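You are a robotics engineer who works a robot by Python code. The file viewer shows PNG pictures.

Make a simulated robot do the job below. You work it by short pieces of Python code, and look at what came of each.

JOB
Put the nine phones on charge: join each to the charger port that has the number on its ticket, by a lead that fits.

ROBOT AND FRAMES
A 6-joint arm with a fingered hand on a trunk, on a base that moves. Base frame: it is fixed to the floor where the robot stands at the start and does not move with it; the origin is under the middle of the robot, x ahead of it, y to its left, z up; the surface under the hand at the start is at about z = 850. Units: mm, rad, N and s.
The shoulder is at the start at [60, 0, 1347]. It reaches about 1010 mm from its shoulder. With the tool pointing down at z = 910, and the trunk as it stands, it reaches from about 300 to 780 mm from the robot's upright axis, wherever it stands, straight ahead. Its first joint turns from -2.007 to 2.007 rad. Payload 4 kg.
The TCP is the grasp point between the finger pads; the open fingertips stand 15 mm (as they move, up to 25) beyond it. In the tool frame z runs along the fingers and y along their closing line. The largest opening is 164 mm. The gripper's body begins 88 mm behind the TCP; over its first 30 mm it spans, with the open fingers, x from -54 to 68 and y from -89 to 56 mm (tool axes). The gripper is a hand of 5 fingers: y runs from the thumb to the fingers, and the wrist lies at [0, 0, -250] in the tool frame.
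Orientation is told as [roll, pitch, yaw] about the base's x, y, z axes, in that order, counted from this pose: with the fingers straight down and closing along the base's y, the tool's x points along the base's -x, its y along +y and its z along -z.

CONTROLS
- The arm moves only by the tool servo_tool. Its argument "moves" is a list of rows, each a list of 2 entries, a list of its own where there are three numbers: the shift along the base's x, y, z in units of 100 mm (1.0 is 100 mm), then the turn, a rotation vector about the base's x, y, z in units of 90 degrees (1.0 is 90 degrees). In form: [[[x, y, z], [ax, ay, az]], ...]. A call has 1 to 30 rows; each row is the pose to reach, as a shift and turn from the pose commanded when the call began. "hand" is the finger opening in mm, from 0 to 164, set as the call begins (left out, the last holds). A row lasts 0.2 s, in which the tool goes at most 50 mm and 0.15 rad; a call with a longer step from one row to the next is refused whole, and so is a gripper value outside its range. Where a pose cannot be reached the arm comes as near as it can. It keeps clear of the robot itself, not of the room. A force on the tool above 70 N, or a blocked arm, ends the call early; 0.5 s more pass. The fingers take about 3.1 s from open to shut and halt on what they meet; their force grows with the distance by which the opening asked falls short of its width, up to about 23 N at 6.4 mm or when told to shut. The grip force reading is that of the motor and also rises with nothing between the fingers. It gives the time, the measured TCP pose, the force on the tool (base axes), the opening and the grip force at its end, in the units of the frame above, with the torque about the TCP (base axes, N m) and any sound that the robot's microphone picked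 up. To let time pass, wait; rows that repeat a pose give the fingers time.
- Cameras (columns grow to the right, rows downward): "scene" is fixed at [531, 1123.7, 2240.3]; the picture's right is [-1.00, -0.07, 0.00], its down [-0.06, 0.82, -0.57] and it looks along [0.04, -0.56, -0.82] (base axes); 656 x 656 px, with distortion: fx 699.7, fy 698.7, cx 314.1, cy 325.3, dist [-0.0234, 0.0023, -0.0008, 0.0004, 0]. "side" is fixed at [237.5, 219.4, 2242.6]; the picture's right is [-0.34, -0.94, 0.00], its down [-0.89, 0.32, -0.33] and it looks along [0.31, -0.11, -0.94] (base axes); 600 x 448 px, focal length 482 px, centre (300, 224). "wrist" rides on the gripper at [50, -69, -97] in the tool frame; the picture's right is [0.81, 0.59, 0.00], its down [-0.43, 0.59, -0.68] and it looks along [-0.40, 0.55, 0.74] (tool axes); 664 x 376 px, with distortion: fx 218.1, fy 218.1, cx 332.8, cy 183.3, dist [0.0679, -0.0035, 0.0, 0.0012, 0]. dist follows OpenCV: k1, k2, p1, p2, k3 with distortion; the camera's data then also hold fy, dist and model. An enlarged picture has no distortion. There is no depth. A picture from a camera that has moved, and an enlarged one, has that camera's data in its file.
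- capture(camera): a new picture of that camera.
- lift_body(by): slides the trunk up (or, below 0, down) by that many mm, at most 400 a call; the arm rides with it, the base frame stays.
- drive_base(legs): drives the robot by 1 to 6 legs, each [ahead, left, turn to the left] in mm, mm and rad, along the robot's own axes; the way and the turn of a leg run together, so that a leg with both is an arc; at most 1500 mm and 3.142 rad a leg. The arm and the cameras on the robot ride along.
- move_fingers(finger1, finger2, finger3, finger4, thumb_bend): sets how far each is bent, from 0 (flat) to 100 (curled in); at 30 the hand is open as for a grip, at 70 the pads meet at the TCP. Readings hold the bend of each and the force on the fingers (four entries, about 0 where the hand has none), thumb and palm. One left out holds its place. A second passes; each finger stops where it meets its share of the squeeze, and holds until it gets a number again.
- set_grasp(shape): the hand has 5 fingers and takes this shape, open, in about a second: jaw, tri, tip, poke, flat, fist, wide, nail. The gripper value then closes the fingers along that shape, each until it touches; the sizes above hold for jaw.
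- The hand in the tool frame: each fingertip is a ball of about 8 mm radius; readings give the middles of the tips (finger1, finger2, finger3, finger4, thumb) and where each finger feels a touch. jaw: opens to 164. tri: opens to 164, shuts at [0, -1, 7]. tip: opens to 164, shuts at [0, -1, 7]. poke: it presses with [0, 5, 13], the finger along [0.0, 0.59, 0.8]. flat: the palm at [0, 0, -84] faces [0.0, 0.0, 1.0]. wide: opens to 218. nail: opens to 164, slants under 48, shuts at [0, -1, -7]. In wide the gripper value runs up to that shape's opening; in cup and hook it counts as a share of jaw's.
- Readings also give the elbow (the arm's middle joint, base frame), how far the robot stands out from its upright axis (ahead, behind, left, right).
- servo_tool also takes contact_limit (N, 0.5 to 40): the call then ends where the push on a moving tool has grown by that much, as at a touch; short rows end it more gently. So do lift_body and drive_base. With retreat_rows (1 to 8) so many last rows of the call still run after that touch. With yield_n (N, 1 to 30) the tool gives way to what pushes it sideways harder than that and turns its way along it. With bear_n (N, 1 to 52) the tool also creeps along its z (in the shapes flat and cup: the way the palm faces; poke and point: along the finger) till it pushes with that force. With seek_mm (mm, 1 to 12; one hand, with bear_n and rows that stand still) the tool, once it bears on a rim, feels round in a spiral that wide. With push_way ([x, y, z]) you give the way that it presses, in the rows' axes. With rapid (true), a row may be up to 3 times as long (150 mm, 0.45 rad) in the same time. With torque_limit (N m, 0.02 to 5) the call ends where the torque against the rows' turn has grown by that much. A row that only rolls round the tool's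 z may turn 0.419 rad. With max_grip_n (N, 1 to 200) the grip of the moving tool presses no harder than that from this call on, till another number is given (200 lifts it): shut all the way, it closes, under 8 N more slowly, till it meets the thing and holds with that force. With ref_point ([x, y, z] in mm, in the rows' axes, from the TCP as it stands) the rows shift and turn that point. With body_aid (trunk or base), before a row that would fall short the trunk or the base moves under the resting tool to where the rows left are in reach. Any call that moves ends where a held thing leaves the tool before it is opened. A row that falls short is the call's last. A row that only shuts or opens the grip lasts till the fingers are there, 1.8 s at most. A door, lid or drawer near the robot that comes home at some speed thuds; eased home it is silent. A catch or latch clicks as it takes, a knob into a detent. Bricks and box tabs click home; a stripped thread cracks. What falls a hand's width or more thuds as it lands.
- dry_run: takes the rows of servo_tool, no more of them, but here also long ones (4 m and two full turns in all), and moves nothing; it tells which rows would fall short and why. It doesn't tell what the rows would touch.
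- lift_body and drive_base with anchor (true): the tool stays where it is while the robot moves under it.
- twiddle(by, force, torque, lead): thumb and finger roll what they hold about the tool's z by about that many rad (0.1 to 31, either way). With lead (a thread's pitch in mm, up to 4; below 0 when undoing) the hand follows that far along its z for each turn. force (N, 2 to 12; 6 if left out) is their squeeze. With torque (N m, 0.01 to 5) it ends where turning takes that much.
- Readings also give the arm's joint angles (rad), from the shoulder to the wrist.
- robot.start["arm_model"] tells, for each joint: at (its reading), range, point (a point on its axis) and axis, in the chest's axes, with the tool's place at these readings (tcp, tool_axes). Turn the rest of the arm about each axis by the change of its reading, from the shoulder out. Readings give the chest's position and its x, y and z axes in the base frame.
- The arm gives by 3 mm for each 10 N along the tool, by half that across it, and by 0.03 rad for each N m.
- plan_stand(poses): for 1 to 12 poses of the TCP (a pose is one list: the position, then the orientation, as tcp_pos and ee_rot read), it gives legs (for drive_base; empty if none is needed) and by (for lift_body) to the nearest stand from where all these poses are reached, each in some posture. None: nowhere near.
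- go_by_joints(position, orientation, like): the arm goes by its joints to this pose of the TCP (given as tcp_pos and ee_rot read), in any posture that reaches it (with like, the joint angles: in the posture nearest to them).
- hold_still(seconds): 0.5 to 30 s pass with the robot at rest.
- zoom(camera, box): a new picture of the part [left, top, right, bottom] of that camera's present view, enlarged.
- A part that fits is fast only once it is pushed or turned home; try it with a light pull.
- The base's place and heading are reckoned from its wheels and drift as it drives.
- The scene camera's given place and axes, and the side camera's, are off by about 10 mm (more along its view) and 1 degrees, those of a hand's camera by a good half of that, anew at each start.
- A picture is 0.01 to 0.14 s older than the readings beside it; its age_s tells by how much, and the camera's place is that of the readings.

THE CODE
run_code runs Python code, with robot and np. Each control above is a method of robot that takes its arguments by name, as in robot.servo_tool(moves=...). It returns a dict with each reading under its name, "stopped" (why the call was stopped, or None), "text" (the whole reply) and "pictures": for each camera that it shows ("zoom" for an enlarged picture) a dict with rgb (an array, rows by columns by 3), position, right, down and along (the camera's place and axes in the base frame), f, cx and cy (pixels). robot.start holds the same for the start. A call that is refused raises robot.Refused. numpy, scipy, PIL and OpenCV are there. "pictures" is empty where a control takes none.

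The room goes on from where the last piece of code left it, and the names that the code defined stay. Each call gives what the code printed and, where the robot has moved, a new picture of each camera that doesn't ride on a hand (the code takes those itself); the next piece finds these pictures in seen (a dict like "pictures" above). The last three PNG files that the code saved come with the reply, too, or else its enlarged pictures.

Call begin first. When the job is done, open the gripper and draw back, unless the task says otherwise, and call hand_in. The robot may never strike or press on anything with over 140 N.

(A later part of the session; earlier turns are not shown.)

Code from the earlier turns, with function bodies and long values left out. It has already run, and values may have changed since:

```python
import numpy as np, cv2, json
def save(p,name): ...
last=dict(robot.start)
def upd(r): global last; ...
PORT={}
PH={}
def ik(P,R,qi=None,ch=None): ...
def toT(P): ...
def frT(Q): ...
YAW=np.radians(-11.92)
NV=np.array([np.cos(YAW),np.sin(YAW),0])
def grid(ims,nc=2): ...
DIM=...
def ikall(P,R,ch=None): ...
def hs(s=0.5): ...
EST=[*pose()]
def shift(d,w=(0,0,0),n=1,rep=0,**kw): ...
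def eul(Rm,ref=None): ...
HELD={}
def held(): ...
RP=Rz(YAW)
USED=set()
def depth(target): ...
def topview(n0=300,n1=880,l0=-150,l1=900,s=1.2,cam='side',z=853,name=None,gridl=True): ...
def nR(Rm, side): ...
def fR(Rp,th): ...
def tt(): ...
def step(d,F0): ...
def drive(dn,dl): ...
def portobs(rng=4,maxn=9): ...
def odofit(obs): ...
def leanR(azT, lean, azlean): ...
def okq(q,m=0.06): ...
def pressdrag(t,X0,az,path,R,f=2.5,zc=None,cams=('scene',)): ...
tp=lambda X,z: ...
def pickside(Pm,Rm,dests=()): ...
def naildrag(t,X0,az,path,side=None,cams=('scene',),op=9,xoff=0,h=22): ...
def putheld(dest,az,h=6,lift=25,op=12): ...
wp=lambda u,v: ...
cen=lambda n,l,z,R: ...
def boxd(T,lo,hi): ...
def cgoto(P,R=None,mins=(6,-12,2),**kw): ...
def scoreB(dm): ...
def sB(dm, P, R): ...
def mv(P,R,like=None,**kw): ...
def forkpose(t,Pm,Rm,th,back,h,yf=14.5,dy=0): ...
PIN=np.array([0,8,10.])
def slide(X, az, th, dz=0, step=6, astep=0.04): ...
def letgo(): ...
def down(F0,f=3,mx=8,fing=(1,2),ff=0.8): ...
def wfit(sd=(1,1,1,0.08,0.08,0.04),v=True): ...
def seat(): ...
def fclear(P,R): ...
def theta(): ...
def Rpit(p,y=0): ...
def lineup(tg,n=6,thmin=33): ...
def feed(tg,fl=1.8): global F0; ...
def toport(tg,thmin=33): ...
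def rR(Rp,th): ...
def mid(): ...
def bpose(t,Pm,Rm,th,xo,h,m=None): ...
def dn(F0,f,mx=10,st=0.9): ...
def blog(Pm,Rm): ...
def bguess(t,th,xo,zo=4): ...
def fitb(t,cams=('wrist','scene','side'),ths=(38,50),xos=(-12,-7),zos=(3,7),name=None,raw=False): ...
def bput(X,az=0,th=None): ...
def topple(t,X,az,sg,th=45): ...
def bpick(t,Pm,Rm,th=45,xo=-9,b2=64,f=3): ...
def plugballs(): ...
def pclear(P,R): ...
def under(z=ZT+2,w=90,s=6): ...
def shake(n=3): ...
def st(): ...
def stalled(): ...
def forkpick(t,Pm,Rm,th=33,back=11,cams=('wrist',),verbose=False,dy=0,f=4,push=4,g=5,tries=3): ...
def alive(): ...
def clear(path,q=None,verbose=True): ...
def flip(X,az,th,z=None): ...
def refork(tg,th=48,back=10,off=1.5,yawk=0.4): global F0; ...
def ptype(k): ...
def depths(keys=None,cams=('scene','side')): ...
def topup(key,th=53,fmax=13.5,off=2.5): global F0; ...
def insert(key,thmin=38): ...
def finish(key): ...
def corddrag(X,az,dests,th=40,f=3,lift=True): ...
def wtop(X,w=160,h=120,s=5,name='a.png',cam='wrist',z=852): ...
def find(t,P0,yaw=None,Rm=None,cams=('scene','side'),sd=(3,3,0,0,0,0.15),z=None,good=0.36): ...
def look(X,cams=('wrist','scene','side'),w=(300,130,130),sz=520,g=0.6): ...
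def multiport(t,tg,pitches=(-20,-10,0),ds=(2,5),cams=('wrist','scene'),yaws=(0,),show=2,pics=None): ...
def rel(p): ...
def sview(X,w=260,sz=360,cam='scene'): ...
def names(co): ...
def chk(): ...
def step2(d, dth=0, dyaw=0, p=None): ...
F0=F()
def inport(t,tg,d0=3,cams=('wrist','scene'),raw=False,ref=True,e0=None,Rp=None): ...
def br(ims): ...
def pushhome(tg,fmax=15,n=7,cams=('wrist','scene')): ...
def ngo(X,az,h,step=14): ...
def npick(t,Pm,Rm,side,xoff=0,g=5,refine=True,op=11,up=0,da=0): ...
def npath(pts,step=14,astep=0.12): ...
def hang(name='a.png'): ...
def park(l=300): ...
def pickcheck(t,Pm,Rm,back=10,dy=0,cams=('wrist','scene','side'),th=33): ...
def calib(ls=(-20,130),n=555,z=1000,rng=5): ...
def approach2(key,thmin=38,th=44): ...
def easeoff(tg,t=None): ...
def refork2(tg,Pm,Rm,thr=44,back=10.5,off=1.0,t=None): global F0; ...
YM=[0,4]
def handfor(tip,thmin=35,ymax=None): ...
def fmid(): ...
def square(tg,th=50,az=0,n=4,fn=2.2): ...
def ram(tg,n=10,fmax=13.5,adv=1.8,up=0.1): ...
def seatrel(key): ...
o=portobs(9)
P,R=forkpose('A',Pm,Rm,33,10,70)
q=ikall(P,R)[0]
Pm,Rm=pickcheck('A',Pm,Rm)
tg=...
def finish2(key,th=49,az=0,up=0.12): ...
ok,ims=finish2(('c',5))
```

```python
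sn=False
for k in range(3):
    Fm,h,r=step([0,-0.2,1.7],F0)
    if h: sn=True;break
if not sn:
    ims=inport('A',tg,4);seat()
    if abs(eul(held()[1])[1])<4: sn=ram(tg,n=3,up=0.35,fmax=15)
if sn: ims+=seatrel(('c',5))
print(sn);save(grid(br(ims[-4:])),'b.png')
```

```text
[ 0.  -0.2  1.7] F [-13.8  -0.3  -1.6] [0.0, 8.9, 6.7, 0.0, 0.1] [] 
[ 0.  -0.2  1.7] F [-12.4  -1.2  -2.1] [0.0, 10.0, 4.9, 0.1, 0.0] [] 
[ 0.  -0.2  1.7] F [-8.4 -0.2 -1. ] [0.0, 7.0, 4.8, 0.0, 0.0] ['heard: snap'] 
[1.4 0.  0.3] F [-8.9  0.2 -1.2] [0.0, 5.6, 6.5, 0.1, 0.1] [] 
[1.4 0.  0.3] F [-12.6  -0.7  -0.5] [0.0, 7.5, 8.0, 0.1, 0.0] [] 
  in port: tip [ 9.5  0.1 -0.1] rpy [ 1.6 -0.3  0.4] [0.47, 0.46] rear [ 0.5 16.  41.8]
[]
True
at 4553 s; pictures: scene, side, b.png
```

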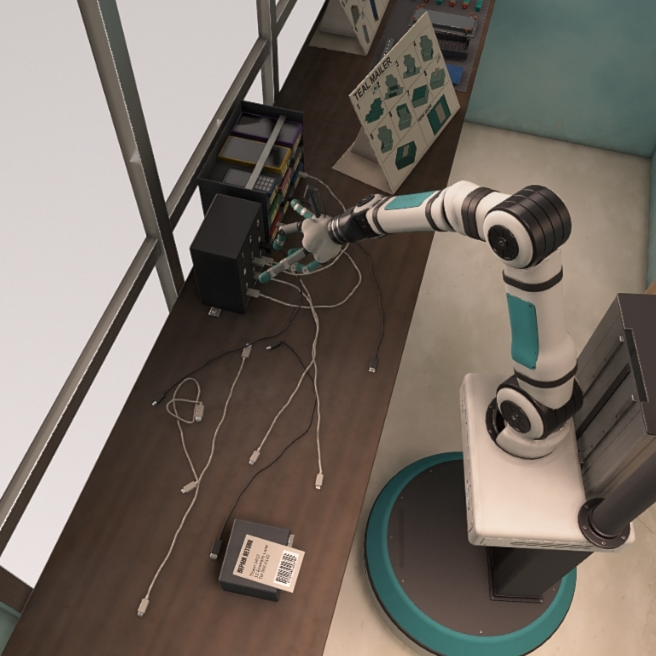

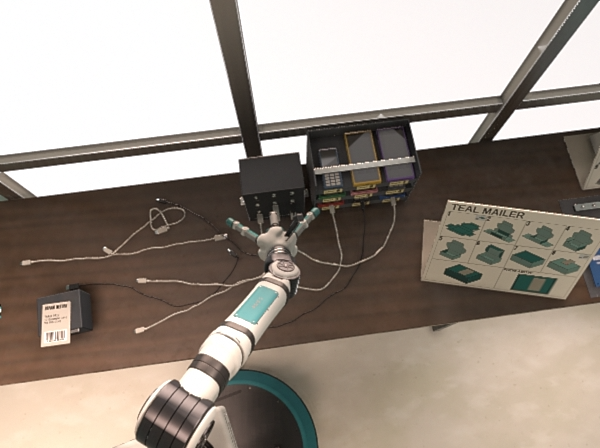

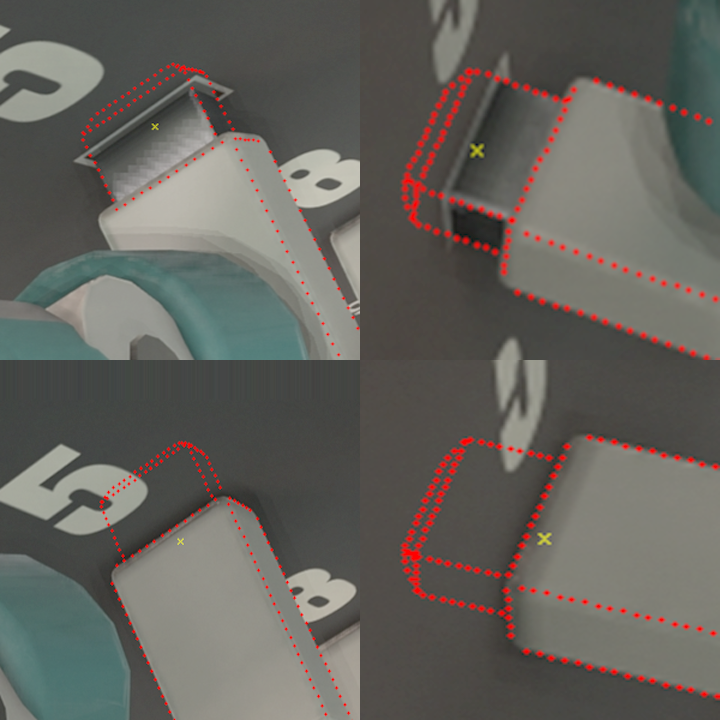

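```python
chk();cgoto(frT([500,250,1060]),fR(RP,40),step=25);hs()
topview(300,860,-200,1100,s=1.15,cam='side',name='a.png'); topview(300,860,-200,1100,s=1.15,cam='scene',name='b.png'); print(USED)
```

```text
{('c', 6), ('c', 9), ('p', 5), ('c', 8), ('p', 2), ('c', 5), ('c', 7), ('p', 7)}
at 4556 s; pictures: scene, side, a.png, b.png
```

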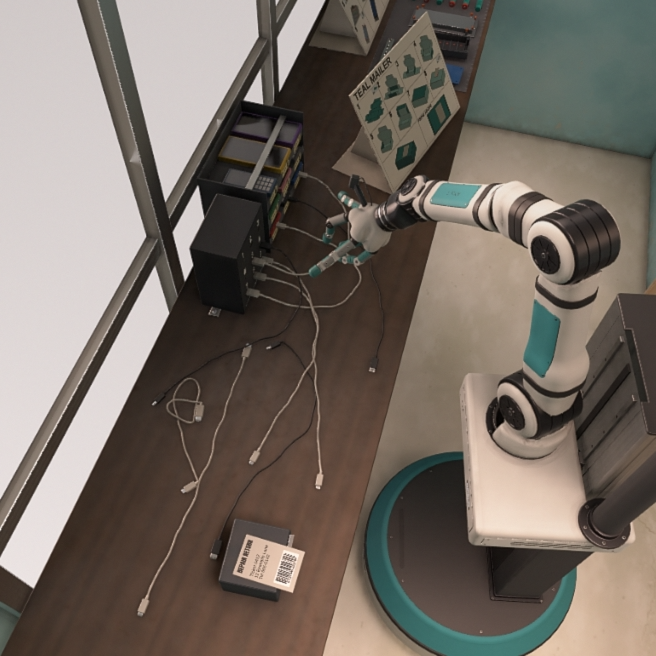

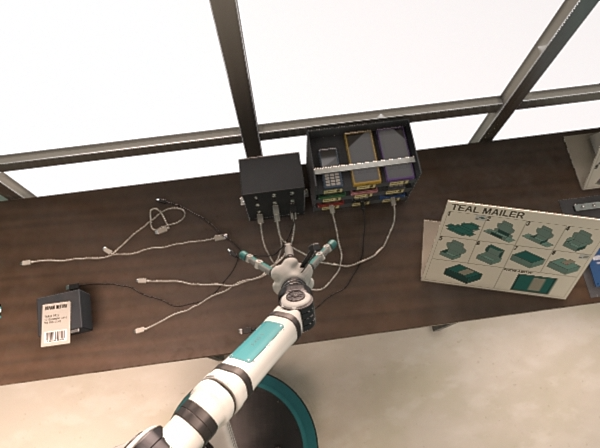

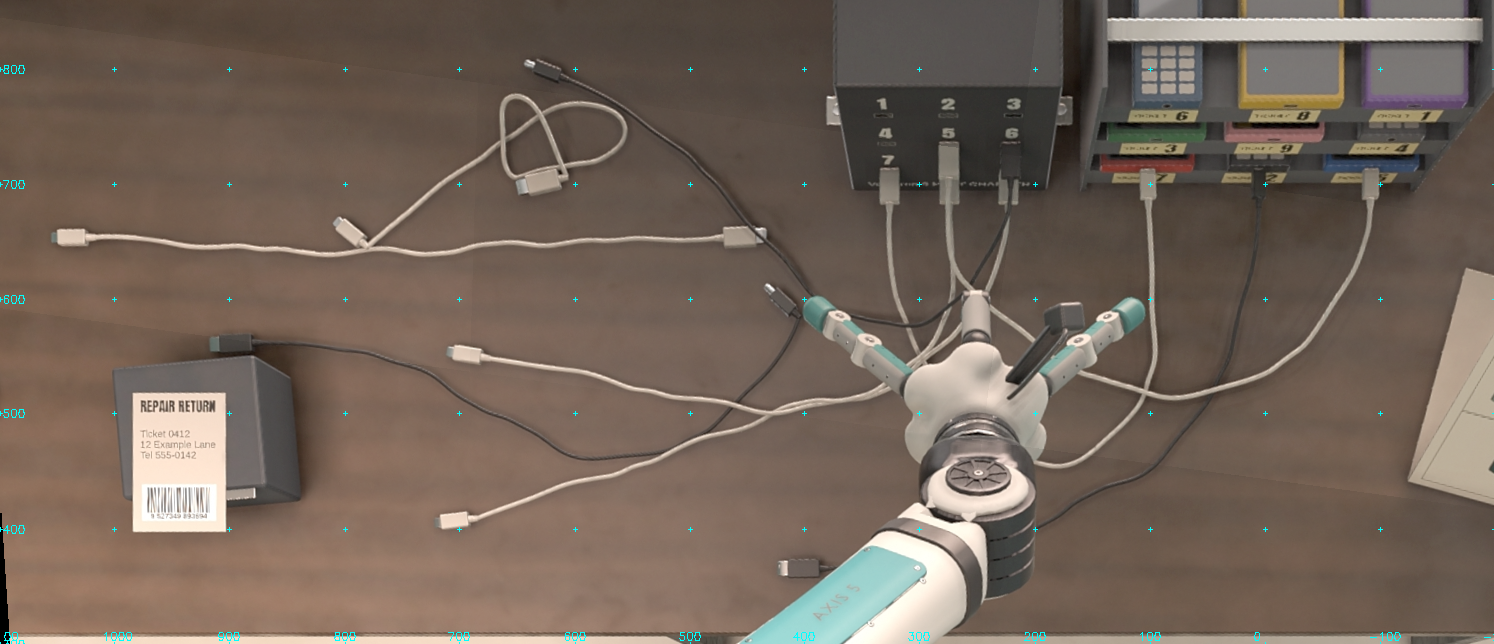

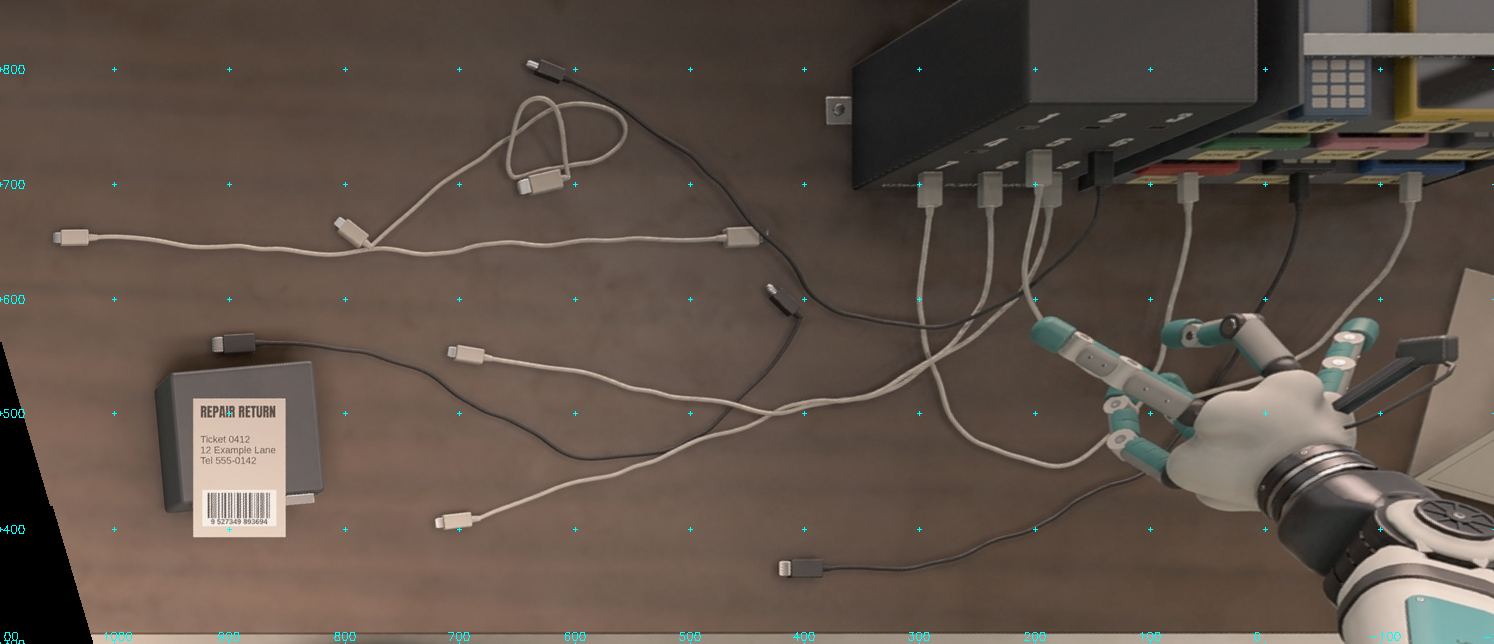

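```python
for k_ in(9,3,4,6,8,1):
    R=fR(RP,49);P=PH[k_]-33*NV-R@PIN;print(k_,[q.round(2) for q in ikall(P,R)][:1])
Pm,Rm,ims=find('C',frT([552,694,854]),yaw=YAW+np.radians(86),cams=('scene','side'),sd=(3,3,0,0,0,0.1))
side=-1;R=nR(Rm,side);q=ikall(Pm+[0,0,75],R);print([x.round(2) for x in q])
P=frT([500,520,1030]);mv(P,R,like=ik(P,R,q[0])[0]);cgoto(Pm+[0,0,75],R,step=25);upd(robot.set_grasp(shape='nail'))
Pm,Rm=npick('C',Pm,Rm,side,op=9)
save(np.hstack(look(EST[0]-[0,0,10],w=(370,400,400))),'a.png')
```

```text
9 [array([ 1.13,  0.94,  0.  ,  1.15, -2.09, -0.75, -1.6 ])]
3 [array([ 1.04,  0.74,  0.  ,  1.5 , -1.9 , -0.61, -1.77])]
4 [array([ 1.21,  1.29,  0.  ,  0.49, -2.29, -0.98, -1.33])]
6 [array([ 1.04,  0.65,  0.  ,  1.48, -2.04, -0.65, -1.59])]
8 [array([ 1.13,  0.85,  0.  ,  1.13, -2.18, -0.8 , -1.47])]
1 [array([ 1.21,  1.25,  0.  ,  0.41, -2.35, -1.07, -1.22])]
find C [550.98 692.24 853.5 ] [ 0.   0.  80.3] 0.51 2
[array([-0.05,  0.5 ,  0.  ,  1.82, -0.  ,  0.82, -2.68])]
no ik 2.5906941806724144 [ 0.28  0.17  0.    2.   -0.01  0.98 -3.  ]
Traceback (most recent call last):
  File "code325", line 5, in <module>
    P=frT([500,520,1030]);mv(P,R,like=ik(P,R,q[0])[0]);cgoto(Pm+[0,0,75],R,step=25);upd(robot.set_grasp(shape='nail'))
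                          ~~^^^^^^^^^^^^^^^^^^^^^^^^^^
  File "code180", line 4, in mv
    r=move(P,R,like=q,**kw)
  File "code120", line 9, in move
    pa=goq(P,R,like=q,plan=True,**kw);m=clear(pa[::2]+pa[-1:],verbose=False)
                                              ~~^^^^^
TypeError: 'NoneType' object is not subscriptable
at 4556 s; pictures: 8169_zoom.png, 8171_zoom.png
```

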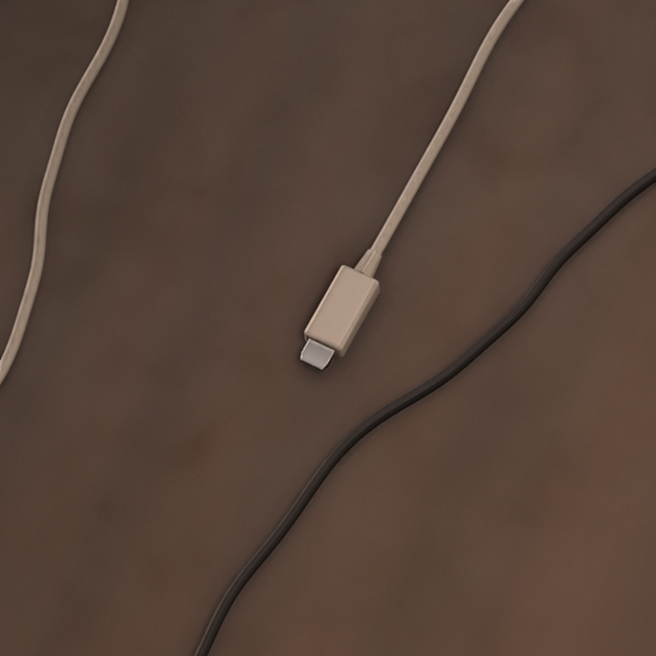

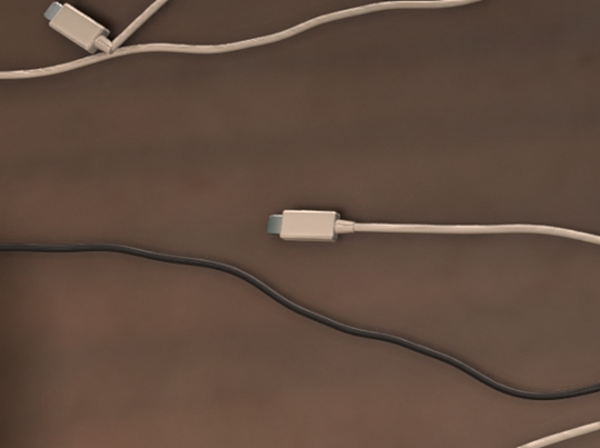

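```python
def nailup(t,X,az,side=None,op=9,xoff=0,up=0,via=None,cams=('scene','side'),dests=()):
    Pm,Rm,ims=find(t,frT([X[0],X[1],854]),yaw=YAW+np.radians(az),cams=cams,sd=(3,3,0,0,0,0.1))
    if side is None: side=pickside(Pm,Rm,dests)[1]
    R=nR(Rm,side);q=ikall(Pm+[0,0,75],R)[0]
    P=Pm+[0,0,150] if via is None else frT(via);qv,e=ik(P,R,q);assert e<0.5
    mv(P,R,like=qv);cgoto(Pm+[0,0,75],R,step=25)
    if last['shape']!='nail': upd(robot.set_grasp(shape='nail'))
    Pm,Rm=npick(t,Pm,Rm,side,op=op,xoff=xoff,up=up);print(np.round(last['joint angles'],2))
    ok=last['grip_width']>DIM[t]['W']-5.5 and last['finger forces'][4]>2
    save(np.hstack(look(EST[0]-[0,0,10],w=(370,400,400))),'a.png');return ok
ok=nailup('C',(551,692),80,side=1,via=(520,600,1020));print(ok)
```

```text
find C [550.98 692.25 853.5 ] [ 0.   0.  80.2] 0.51 2
find C [551.52 689.73 853.5 ] [ 0.   0.  81.3] 0.5 2
down [552.4 689.4 849.8] [0.0, 1.1, 0.9, 0.0, 1.8, 0.1]
held 12.9 [0.0, 2.2, 2.2, 0.1, 4.2, 0.0] None
[-0.04  0.59  0.    1.83  0.    0.71  0.43]
True
at 4580 s; pictures: scene, side, a.png
```

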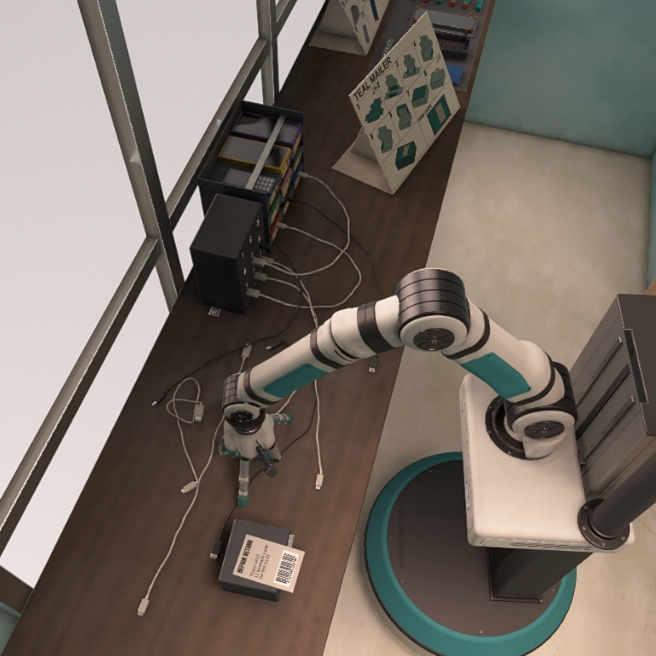

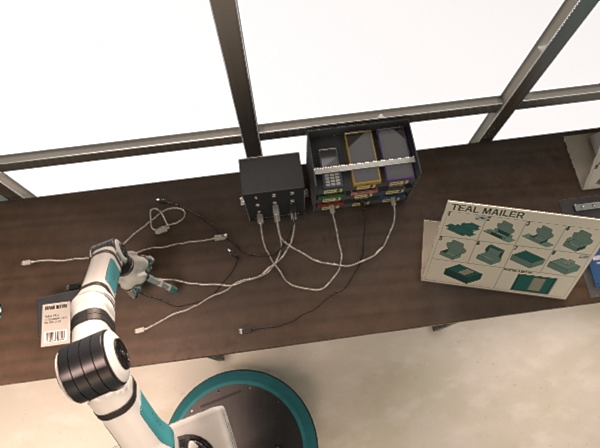

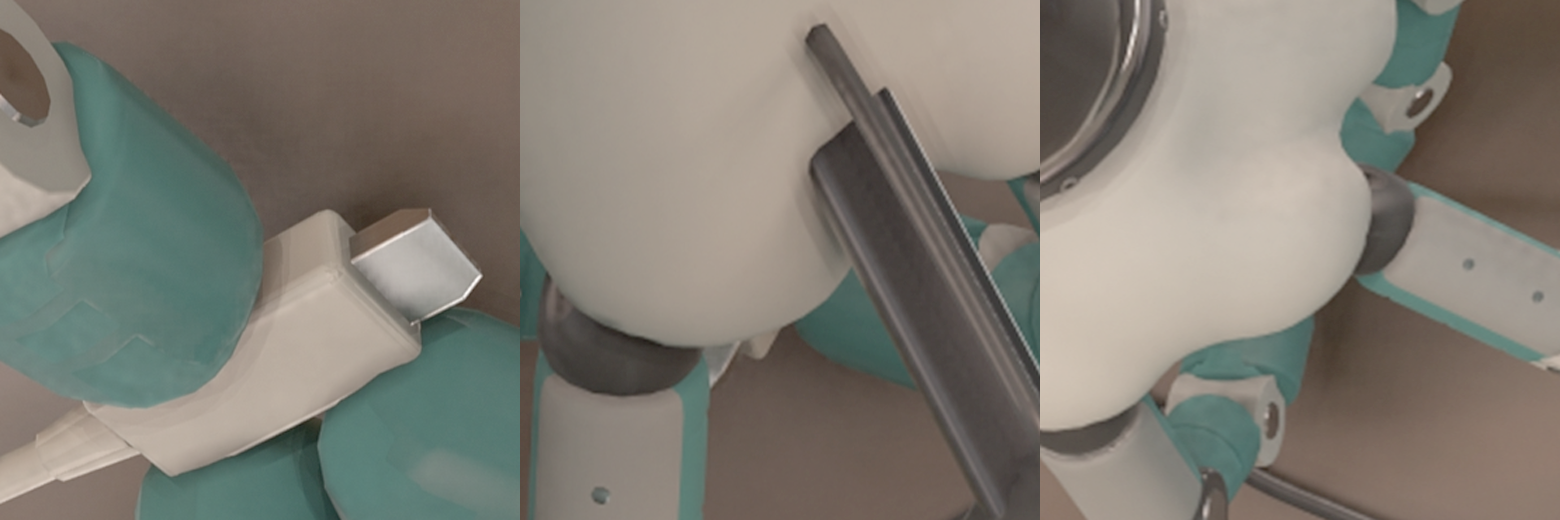

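```python
npath([((530,640),80,120),((470,500),70,250),((400,330),50,300),((380,210),30,290)],step=20)
topview(300,720,-150,720,s=1.5,cam='scene',name='b.png');topview(300,720,-150,720,s=1.5,cam='side',name='c.png');
```

```text
npath [ 380.  210. 1140.] [ 1.02  0.1   0.    1.78 -0.    1.26  0.26] 13.1 [0.0, 1.9, 2.9, 0.0, 5.2] None
at 4589 s; pictures: scene, side, b.png, c.png
```

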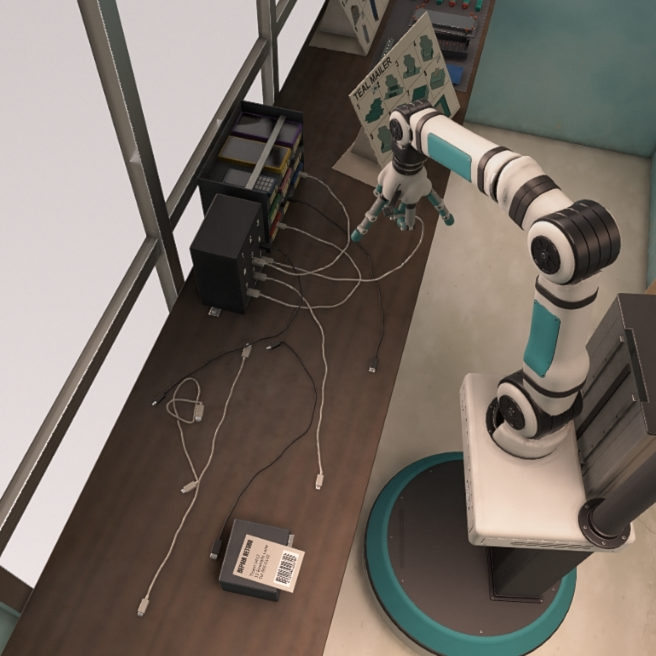

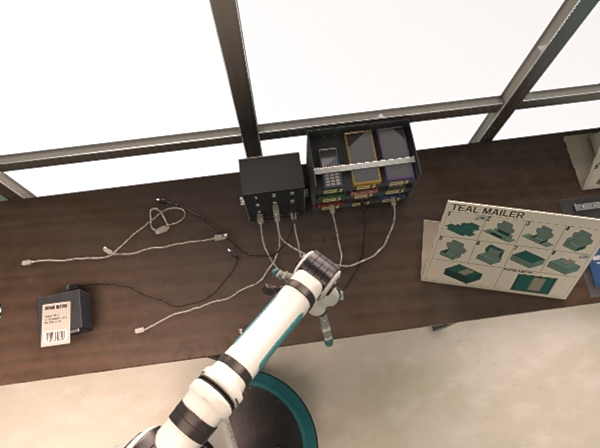

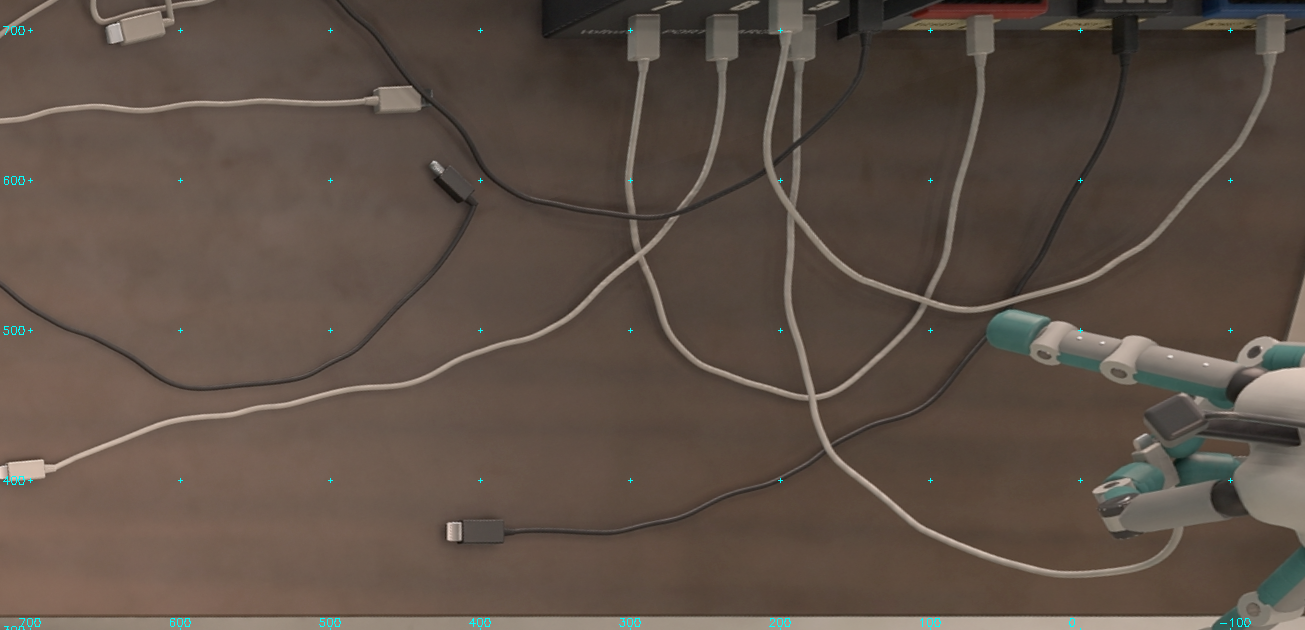

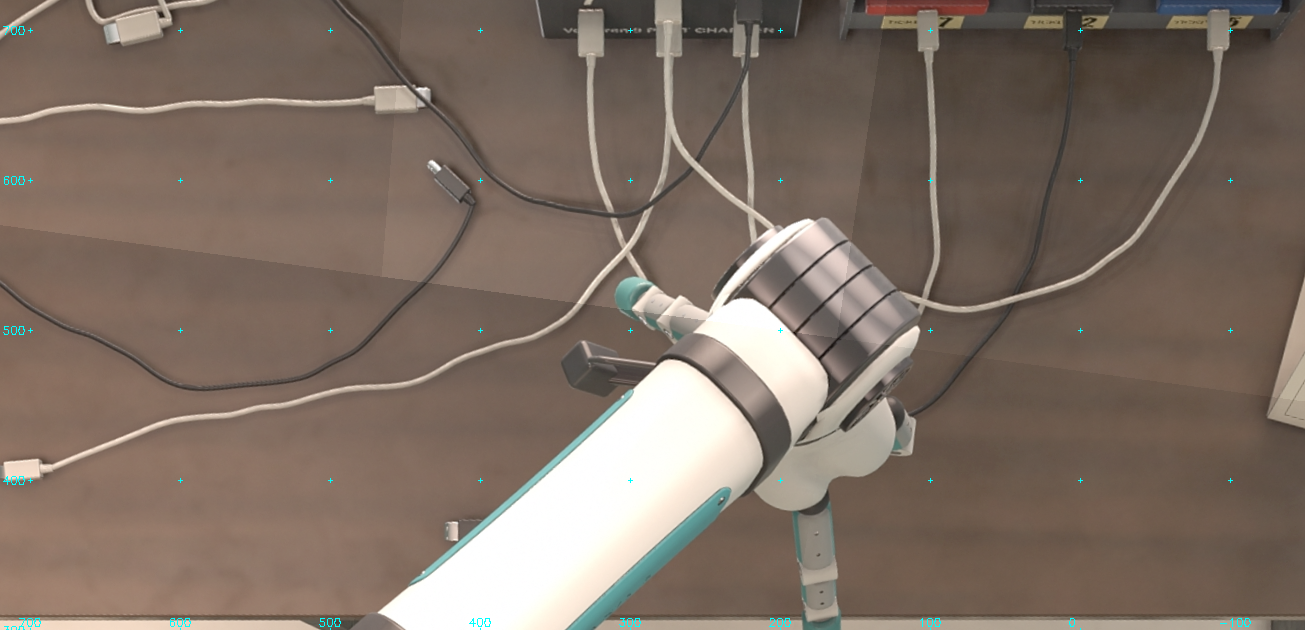

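```python
npath([((375,150),0,205),((375,80),-25,125),((390,25),-25,60),((425,0),-15,30),((455,-10),-10,20)],step=16)
topview(300,720,-200,420,s=1.5,cam='scene',name='b.png');save(np.hstack(look(EST[0]-frT([25,0,10]),cams=('wrist','scene'),w=(376,650))),'a.png')
```

```text
npath [455. -10. 870.] [ 1.17  1.    0.    1.11 -0.    1.04  0.82] 13.2 [0.1, 2.0, 1.8, 0.1, 3.7] None
at 4597 s; pictures: scene, side, b.png, a.png
```

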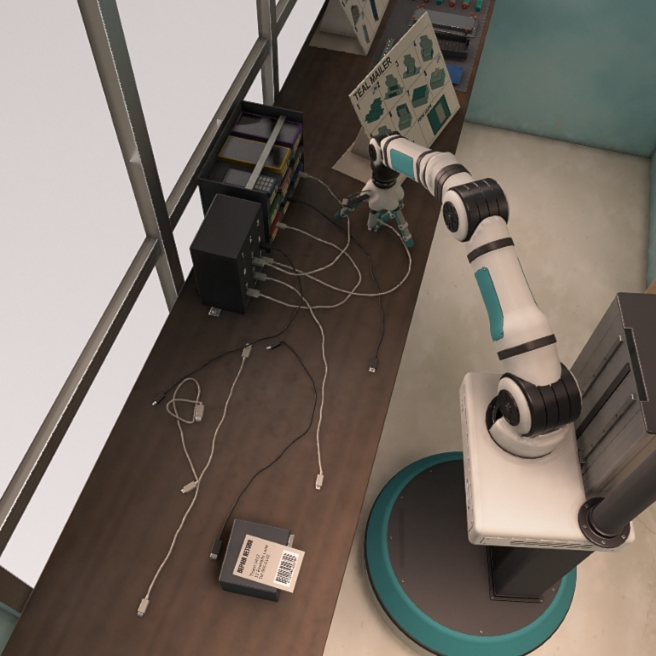

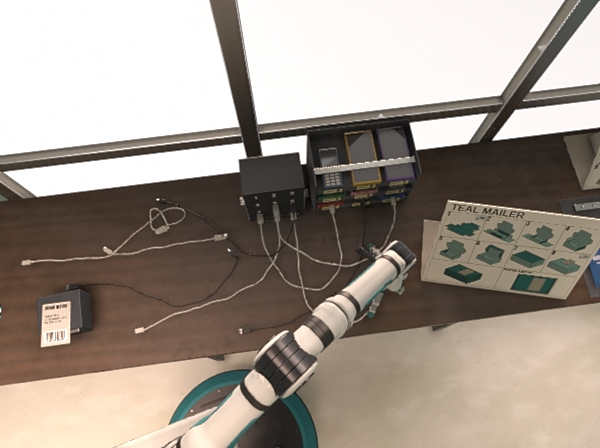

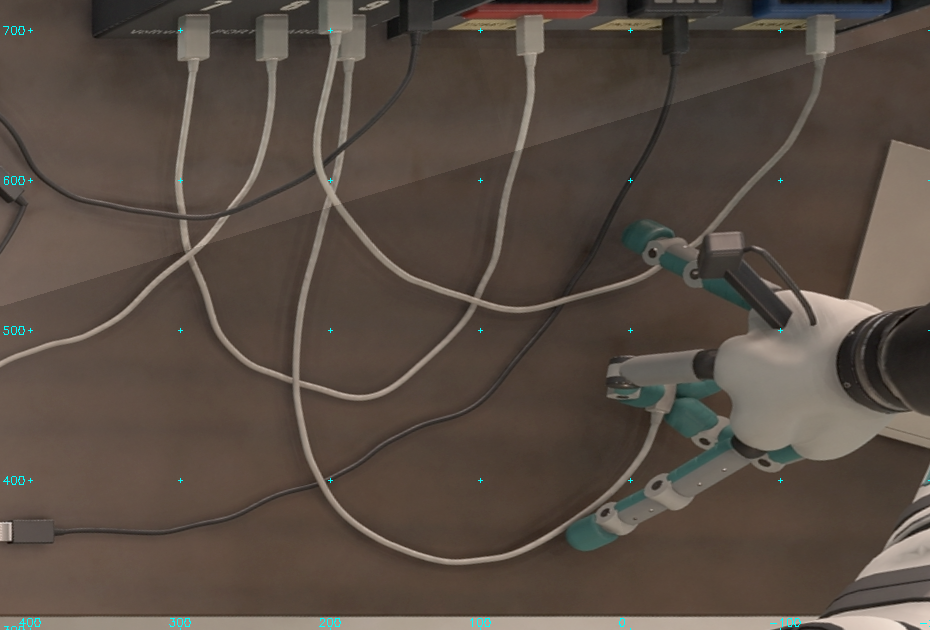

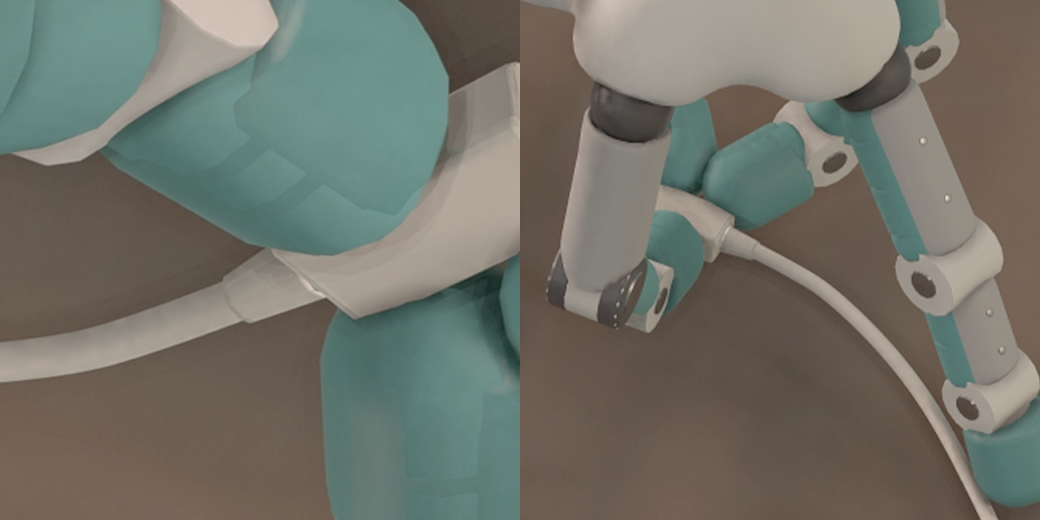

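```python
def restage(t,X,az,dy=0,back=10):
    c,Rp=putheld(X,az,h=1.5,lift=20)
    cgoto(EST[0]+[0,0,30],step=20);upd(robot.set_grasp(shape='tri'));shift([0,0,0],rep=0,hand=19,max_grip_n=5)
    P,R=forkpose(t,c,Rp,33,10,85,dy=dy);q=min(ikall(P,R),key=lambda q:abs(q[4]+1.8)+abs(q[6]+2));print(q.round(2))
    mv(P+[0,0,30],R,like=q);cgoto(P-[0,0,40],R,step=15);hs()
    Pm,Rm,ims=find(t,c,Rm=Rp,cams=('wrist',),sd=(4,4,0,0,0,0.15));wtop(toT(Pm)[:2]-[10,0],name='b.png');return Pm,Rm
Pm,Rm=restage('C',(460,-11),-12)
```

```text
[ 1.33  0.67  0.    1.59 -2.36 -0.65 -1.47]
find C [454.72 -24.59 853.5 ] [  0.    0.  -39.3] 0.52 2
at 4619 s; pictures: scene, side, b.png
```

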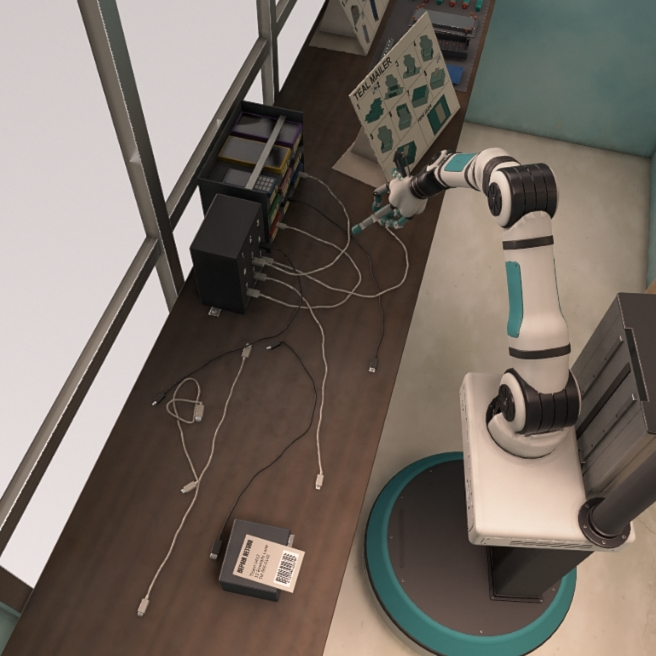

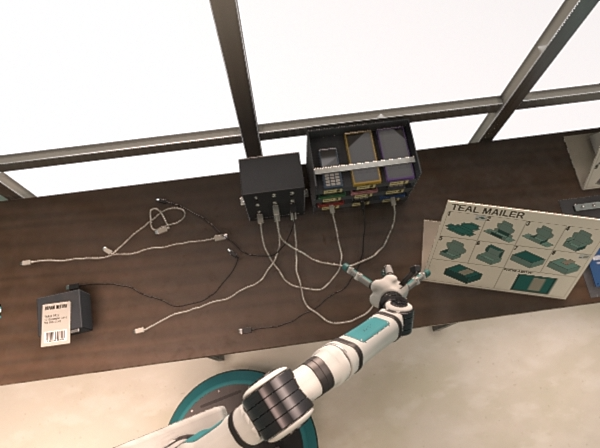

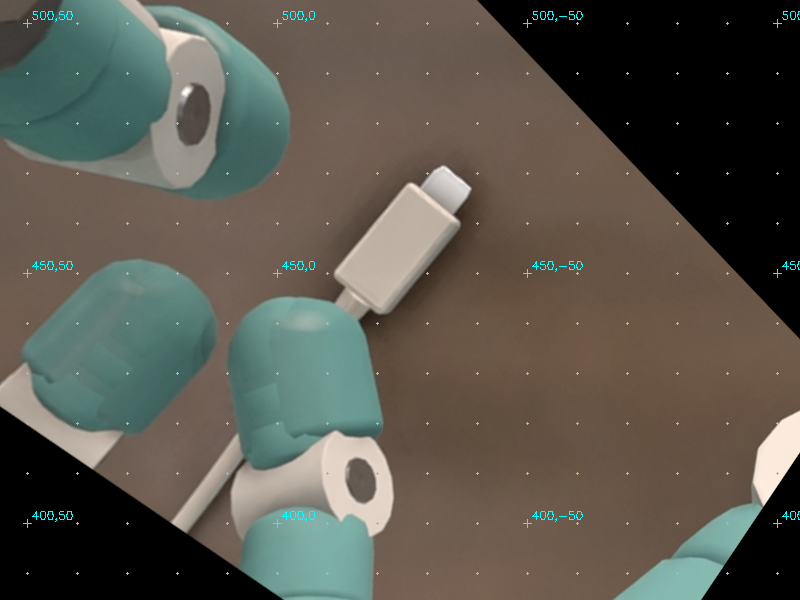

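```python
P,R=forkpose('C',Pm,Rm,33,10,45);print([q.round(2) for q in ikall(P,R)])
cgoto(P,R,step=12,astep=0.05)
Pm,Rm=pickcheck('C',Pm,Rm)
if stalled():
    slide((450,-10),-25,40,dz=60);slide((520,5),0,44,dz=45);st()
    YM[:]=[-2,2];tg=PH[9];ok,ims=approach2(('p',9),thmin=46);save(grid(br(ims)),'b.png')
```

```text
[array([ 1.25,  0.67,  0.  ,  1.72, -2.42, -0.27, -0.98]), array([1.25, 0.67, 0.  , 1.72, 0.72, 0.27, 2.16])]
find C [454.76 -23.97 853.5 ] [  0.    0.  -39.3] 0.58 2
b [70.0, 69.0, 68.0] f [0.9, 0.9, 0.1] tips [[-14.3, -6.6, 6.0], [-13.8, 7.9, 6.1], [-1.4, 0.8, 16.0]] touch [[-13.6, -2.0, 2.4], [-12.8, 1.8, 1.6], None] F [ 0.   0.1 -0.4]
    [23.0, 70.0, 69.0, 24.0, 68.0] [[6.9, 8.2, 4.8], [-7.7, 7.8, 5.0]] [-0.6, -8.0, 3.4] [0.9, 0.9] 4.7 11.8
stalled True
    [23.0, 70.0, 70.0, 24.0, 68.0] [[7.0, 8.3, 5.4], [-7.7, 7.8, 5.0]] [-0.6, -8.0, 3.4] [0.9, 0.8] 4.9 11.8
[0.55, 0.49, 0.49]
held [-0.5 -4.4 25.6] rear [-0.9  4.6 17.7] theta 41.6 rel rpy [-6.9  0.  -2.2] world [ -7.3   8.6 -41.7] 0.55
   fingers behind face 10.9, above axis 6.9, side 1.8 [0.9, 0.8]
slide [450.5 -10.1 929.4] [0.0, 0.9, 0.8, 0.0, 0.1]
slide [520.4   4.9 975. ] [0.2, 0.7, 0.8, 0.0, 0.0]
    [23.0, 70.0, 70.0, 24.0, 68.0] [[7.0, 8.3, 5.4], [-6.9, 8.1, 5.3]] [-0.6, -8.0, 3.4] [0.7, 0.8] 5.2 11.9
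    [23.0, 70.0, 70.0, 24.0, 68.0] [[7.0, 8.3, 5.4], [-6.9, 8.1, 5.3]] [-0.6, -8.0, 3.4] [0.8, 0.8] 5.3 11.9
ports [('p', 9), ('p', 6), ('c', 3), ('c', 2), ('c', 4), ('c', 1)] corr [-1.68  1.98 -1.53] [-0.4  1.  -3.6] res [-0.   0.1 -0.   0.1  0.1 -0.1  0.  -0.1  0.1 -0.  -0.1  0.1]
[0.43, 0.2, 0.18]
held [ 3.7 -7.1 20.2] rear [ 0.5  3.5 15.4] theta 24.1 rel rpy [  1.6   0.  -15.4] world [  7.  -19.1 -16.4] 0.46
   fingers behind face 8.2, above axis 7.3, side 1.6 [0.8, 0.8]
poor hold
at 4655 s; pictures: scene, side, a.png, b.png
```

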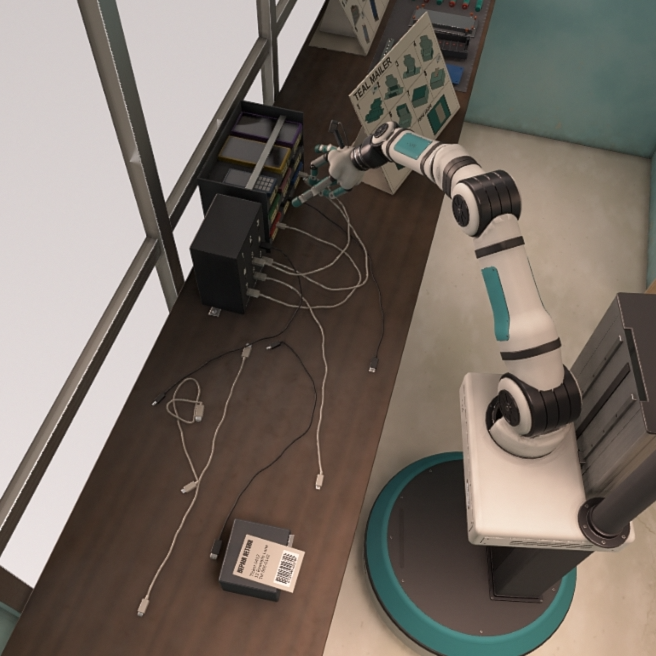

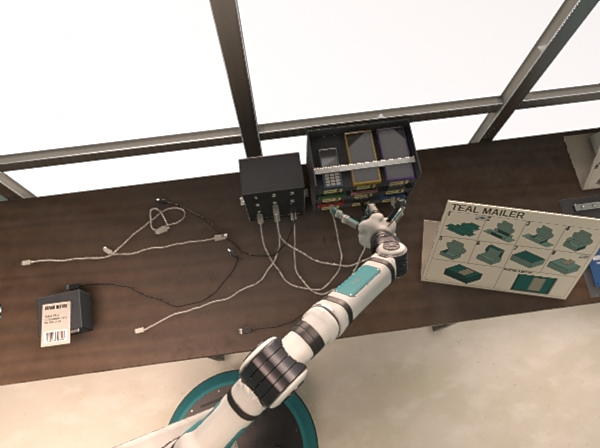

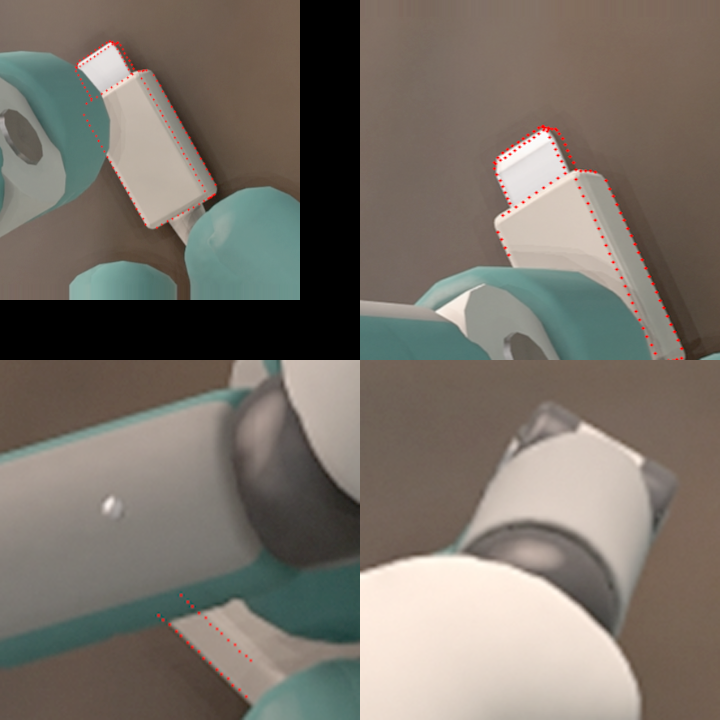

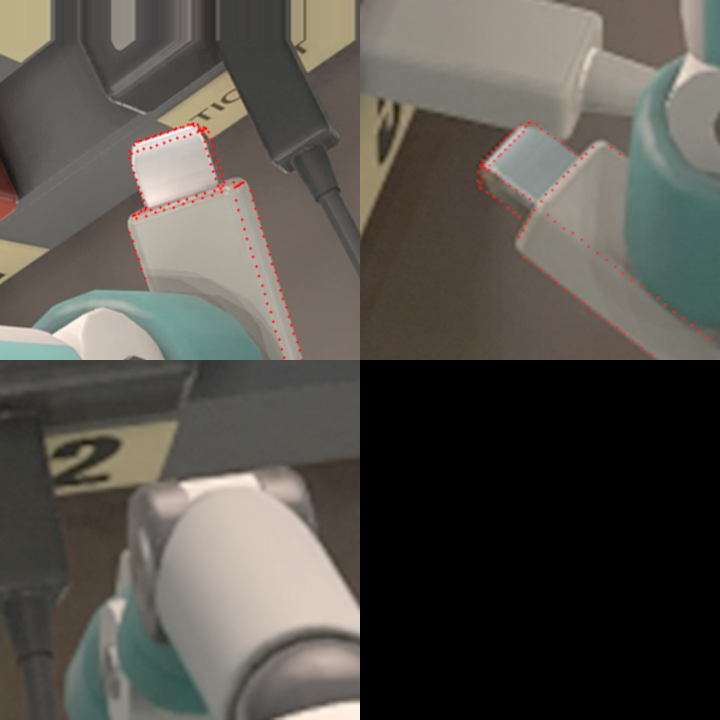

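```python
ok,ims=toport(tg,43);print(ok);st()
save(grid(br(ims)),'b.png')
```

```text
tip [-15.58  -1.89  -0.59] rpy [  5.5 -18.3 -14. ] sc 0.43 held [ 3.8 -7.1 20.2]
held [ 3.8 -7.1 20.2] rear [ 0.6  3.4 15.5] theta 24.0 rel rpy [  2.7   0.  -15.2] world [  5.5 -18.3 -14. ] 0
   fingers behind face 8.4, above axis 7.4, side 1.3 [0.9, 0.8]
tip [-3.86  0.44  0.03] rpy [  2.9 -18.2 -13.9] sc 0.39 held [ 3.6 -7.1 20.6]
[3.9 0.  0. ] F [-0.9  0.5  0.1] [0.0, 1.0, 1.2, 0.0, 0.0] [] 
[1.3 0.  0. ] F [-1.5  0.4 -0. ] [0.1, 1.6, 1.5, 0.0, 0.1] [] 
[1.3 0.  0. ] F [-1.7  0.3 -0.3] [0.0, 2.6, 1.2, 0.1, 0.0] [] 
[1.3 0.  0. ] F [-2.   0.7 -0.3] [0.1, 3.2, 1.1, 0.1, 0.0] [] 
  in port: tip [ 0.   0.4 -0.2] rpy [  8.9 -20.2 -16. ] [0.31, 0.31, 0.2, 0.19, 0.19] rear [ 0.1  6.  15. ]
False
    [23.0, 69.0, 70.0, 24.0, 68.0] [[4.8, 10.2, 5.0], [-6.9, 8.1, 5.3]] [-0.6, -8.0, 3.4] [3.2, 1.1] 4.7 11.9
at 4664 s; pictures: scene, side, b.png
```

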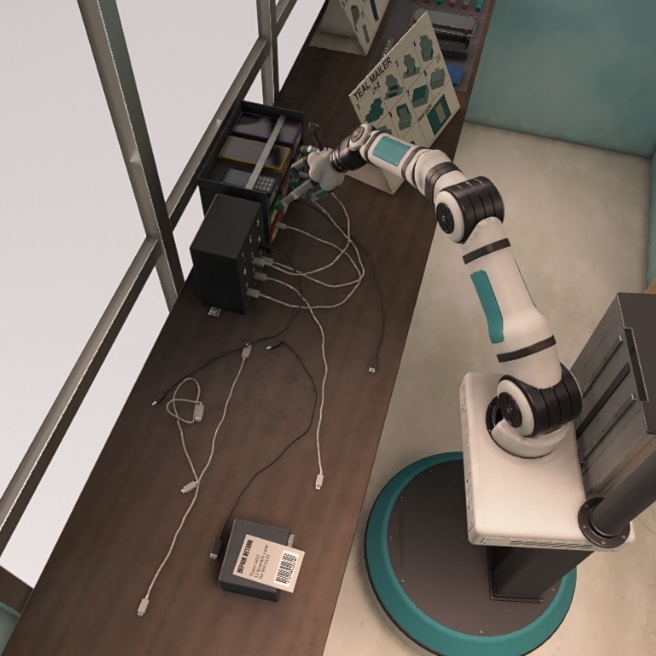

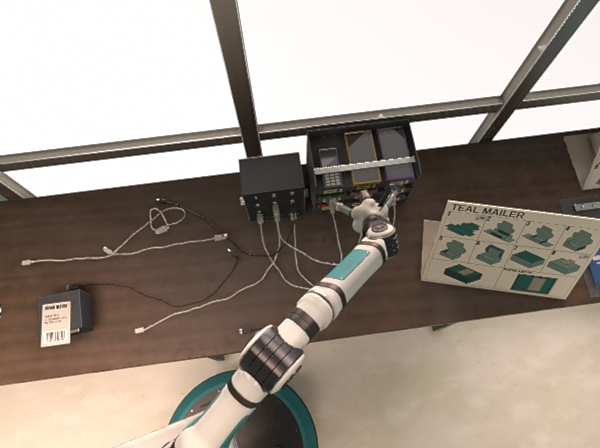

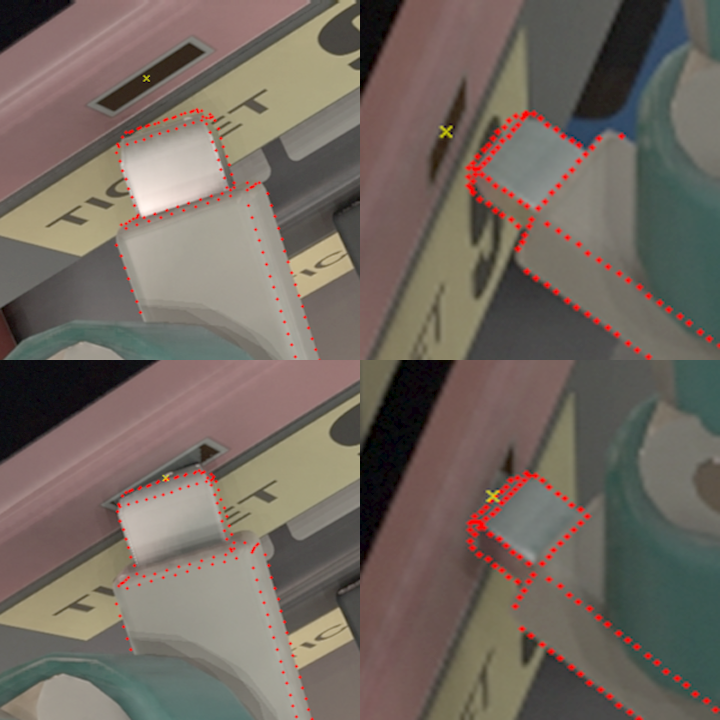

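```python
ims=square(tg,th=47,az=0,n=3,fn=2.0);st();seat()
save(grid(br(ims)),'b.png');save(np.hstack(look(tg-6*NV,w=(250,130,130))),'a.png')
```

```text
[-0.  -1.5  1.5] F [-2.2  0.4 -0.8] [0.0, 3.1, 1.2, 0.1, 0.0] [] 
[-0.  -1.5  1.5] F [-1.6  0.4 -0.5] [0.1, 2.0, 0.9, 0.0, 0.0] [] 
  in port: tip [0.8 1.1 0.9] rpy [ 13.1 -17.3  -9.6] [np.float64(0.32), np.float64(0.12), np.float64(0.13), np.float64(0.13)] rear [ 0.4  6.6 13.9]
   hand 46.6 0.0
[ 0.1 -1.5  1.5] F [-2.5  0.4 -0.6] [0.1, 2.8, 1.8, 0.0, 0.0] [] 
[ 0.1 -1.5  1.5] F [-3.3  0.4 -0.5] [0.0, 2.9, 2.0, 0.1, 0.1] [] 
  in port: tip [ 0.9  0.4 -0.2] rpy [  8.2 -13.4  -5.4] [0.32, 0.24, 0.3, 0.23] rear [-0.7  8.5 15.1]
   hand 47.0 0.0
[-0.3 -1.5  1.5] F [-2.7  0.6  0. ] [0.0, 1.6, 2.5, 0.0, 0.0] [] 
[-0.3 -1.5  1.5] F [-3.4  0.5 -0.3] [0.0, 1.6, 3.7, 0.1, 0.0] [] 
  in port: tip [1.  0.8 0. ] rpy [ 7.9 -7.1 -0.1] [0.33, 0.28, 0.32, 0.33] rear [-0.4  8.5 13.6]
   hand 47.0 0.0
    [23.0, 69.0, 69.0, 24.0, 68.0] [[8.3, 8.6, 5.8], [-6.9, 8.6, 5.6]] [-0.6, -8.0, 3.4] [1.6, 3.7] 4.9 11.8
   fingers behind face 5.2, above axis 6.1, side 0.0 [1.6, 3.7]
at 4672 s; pictures: scene, side, b.png, a.png
```

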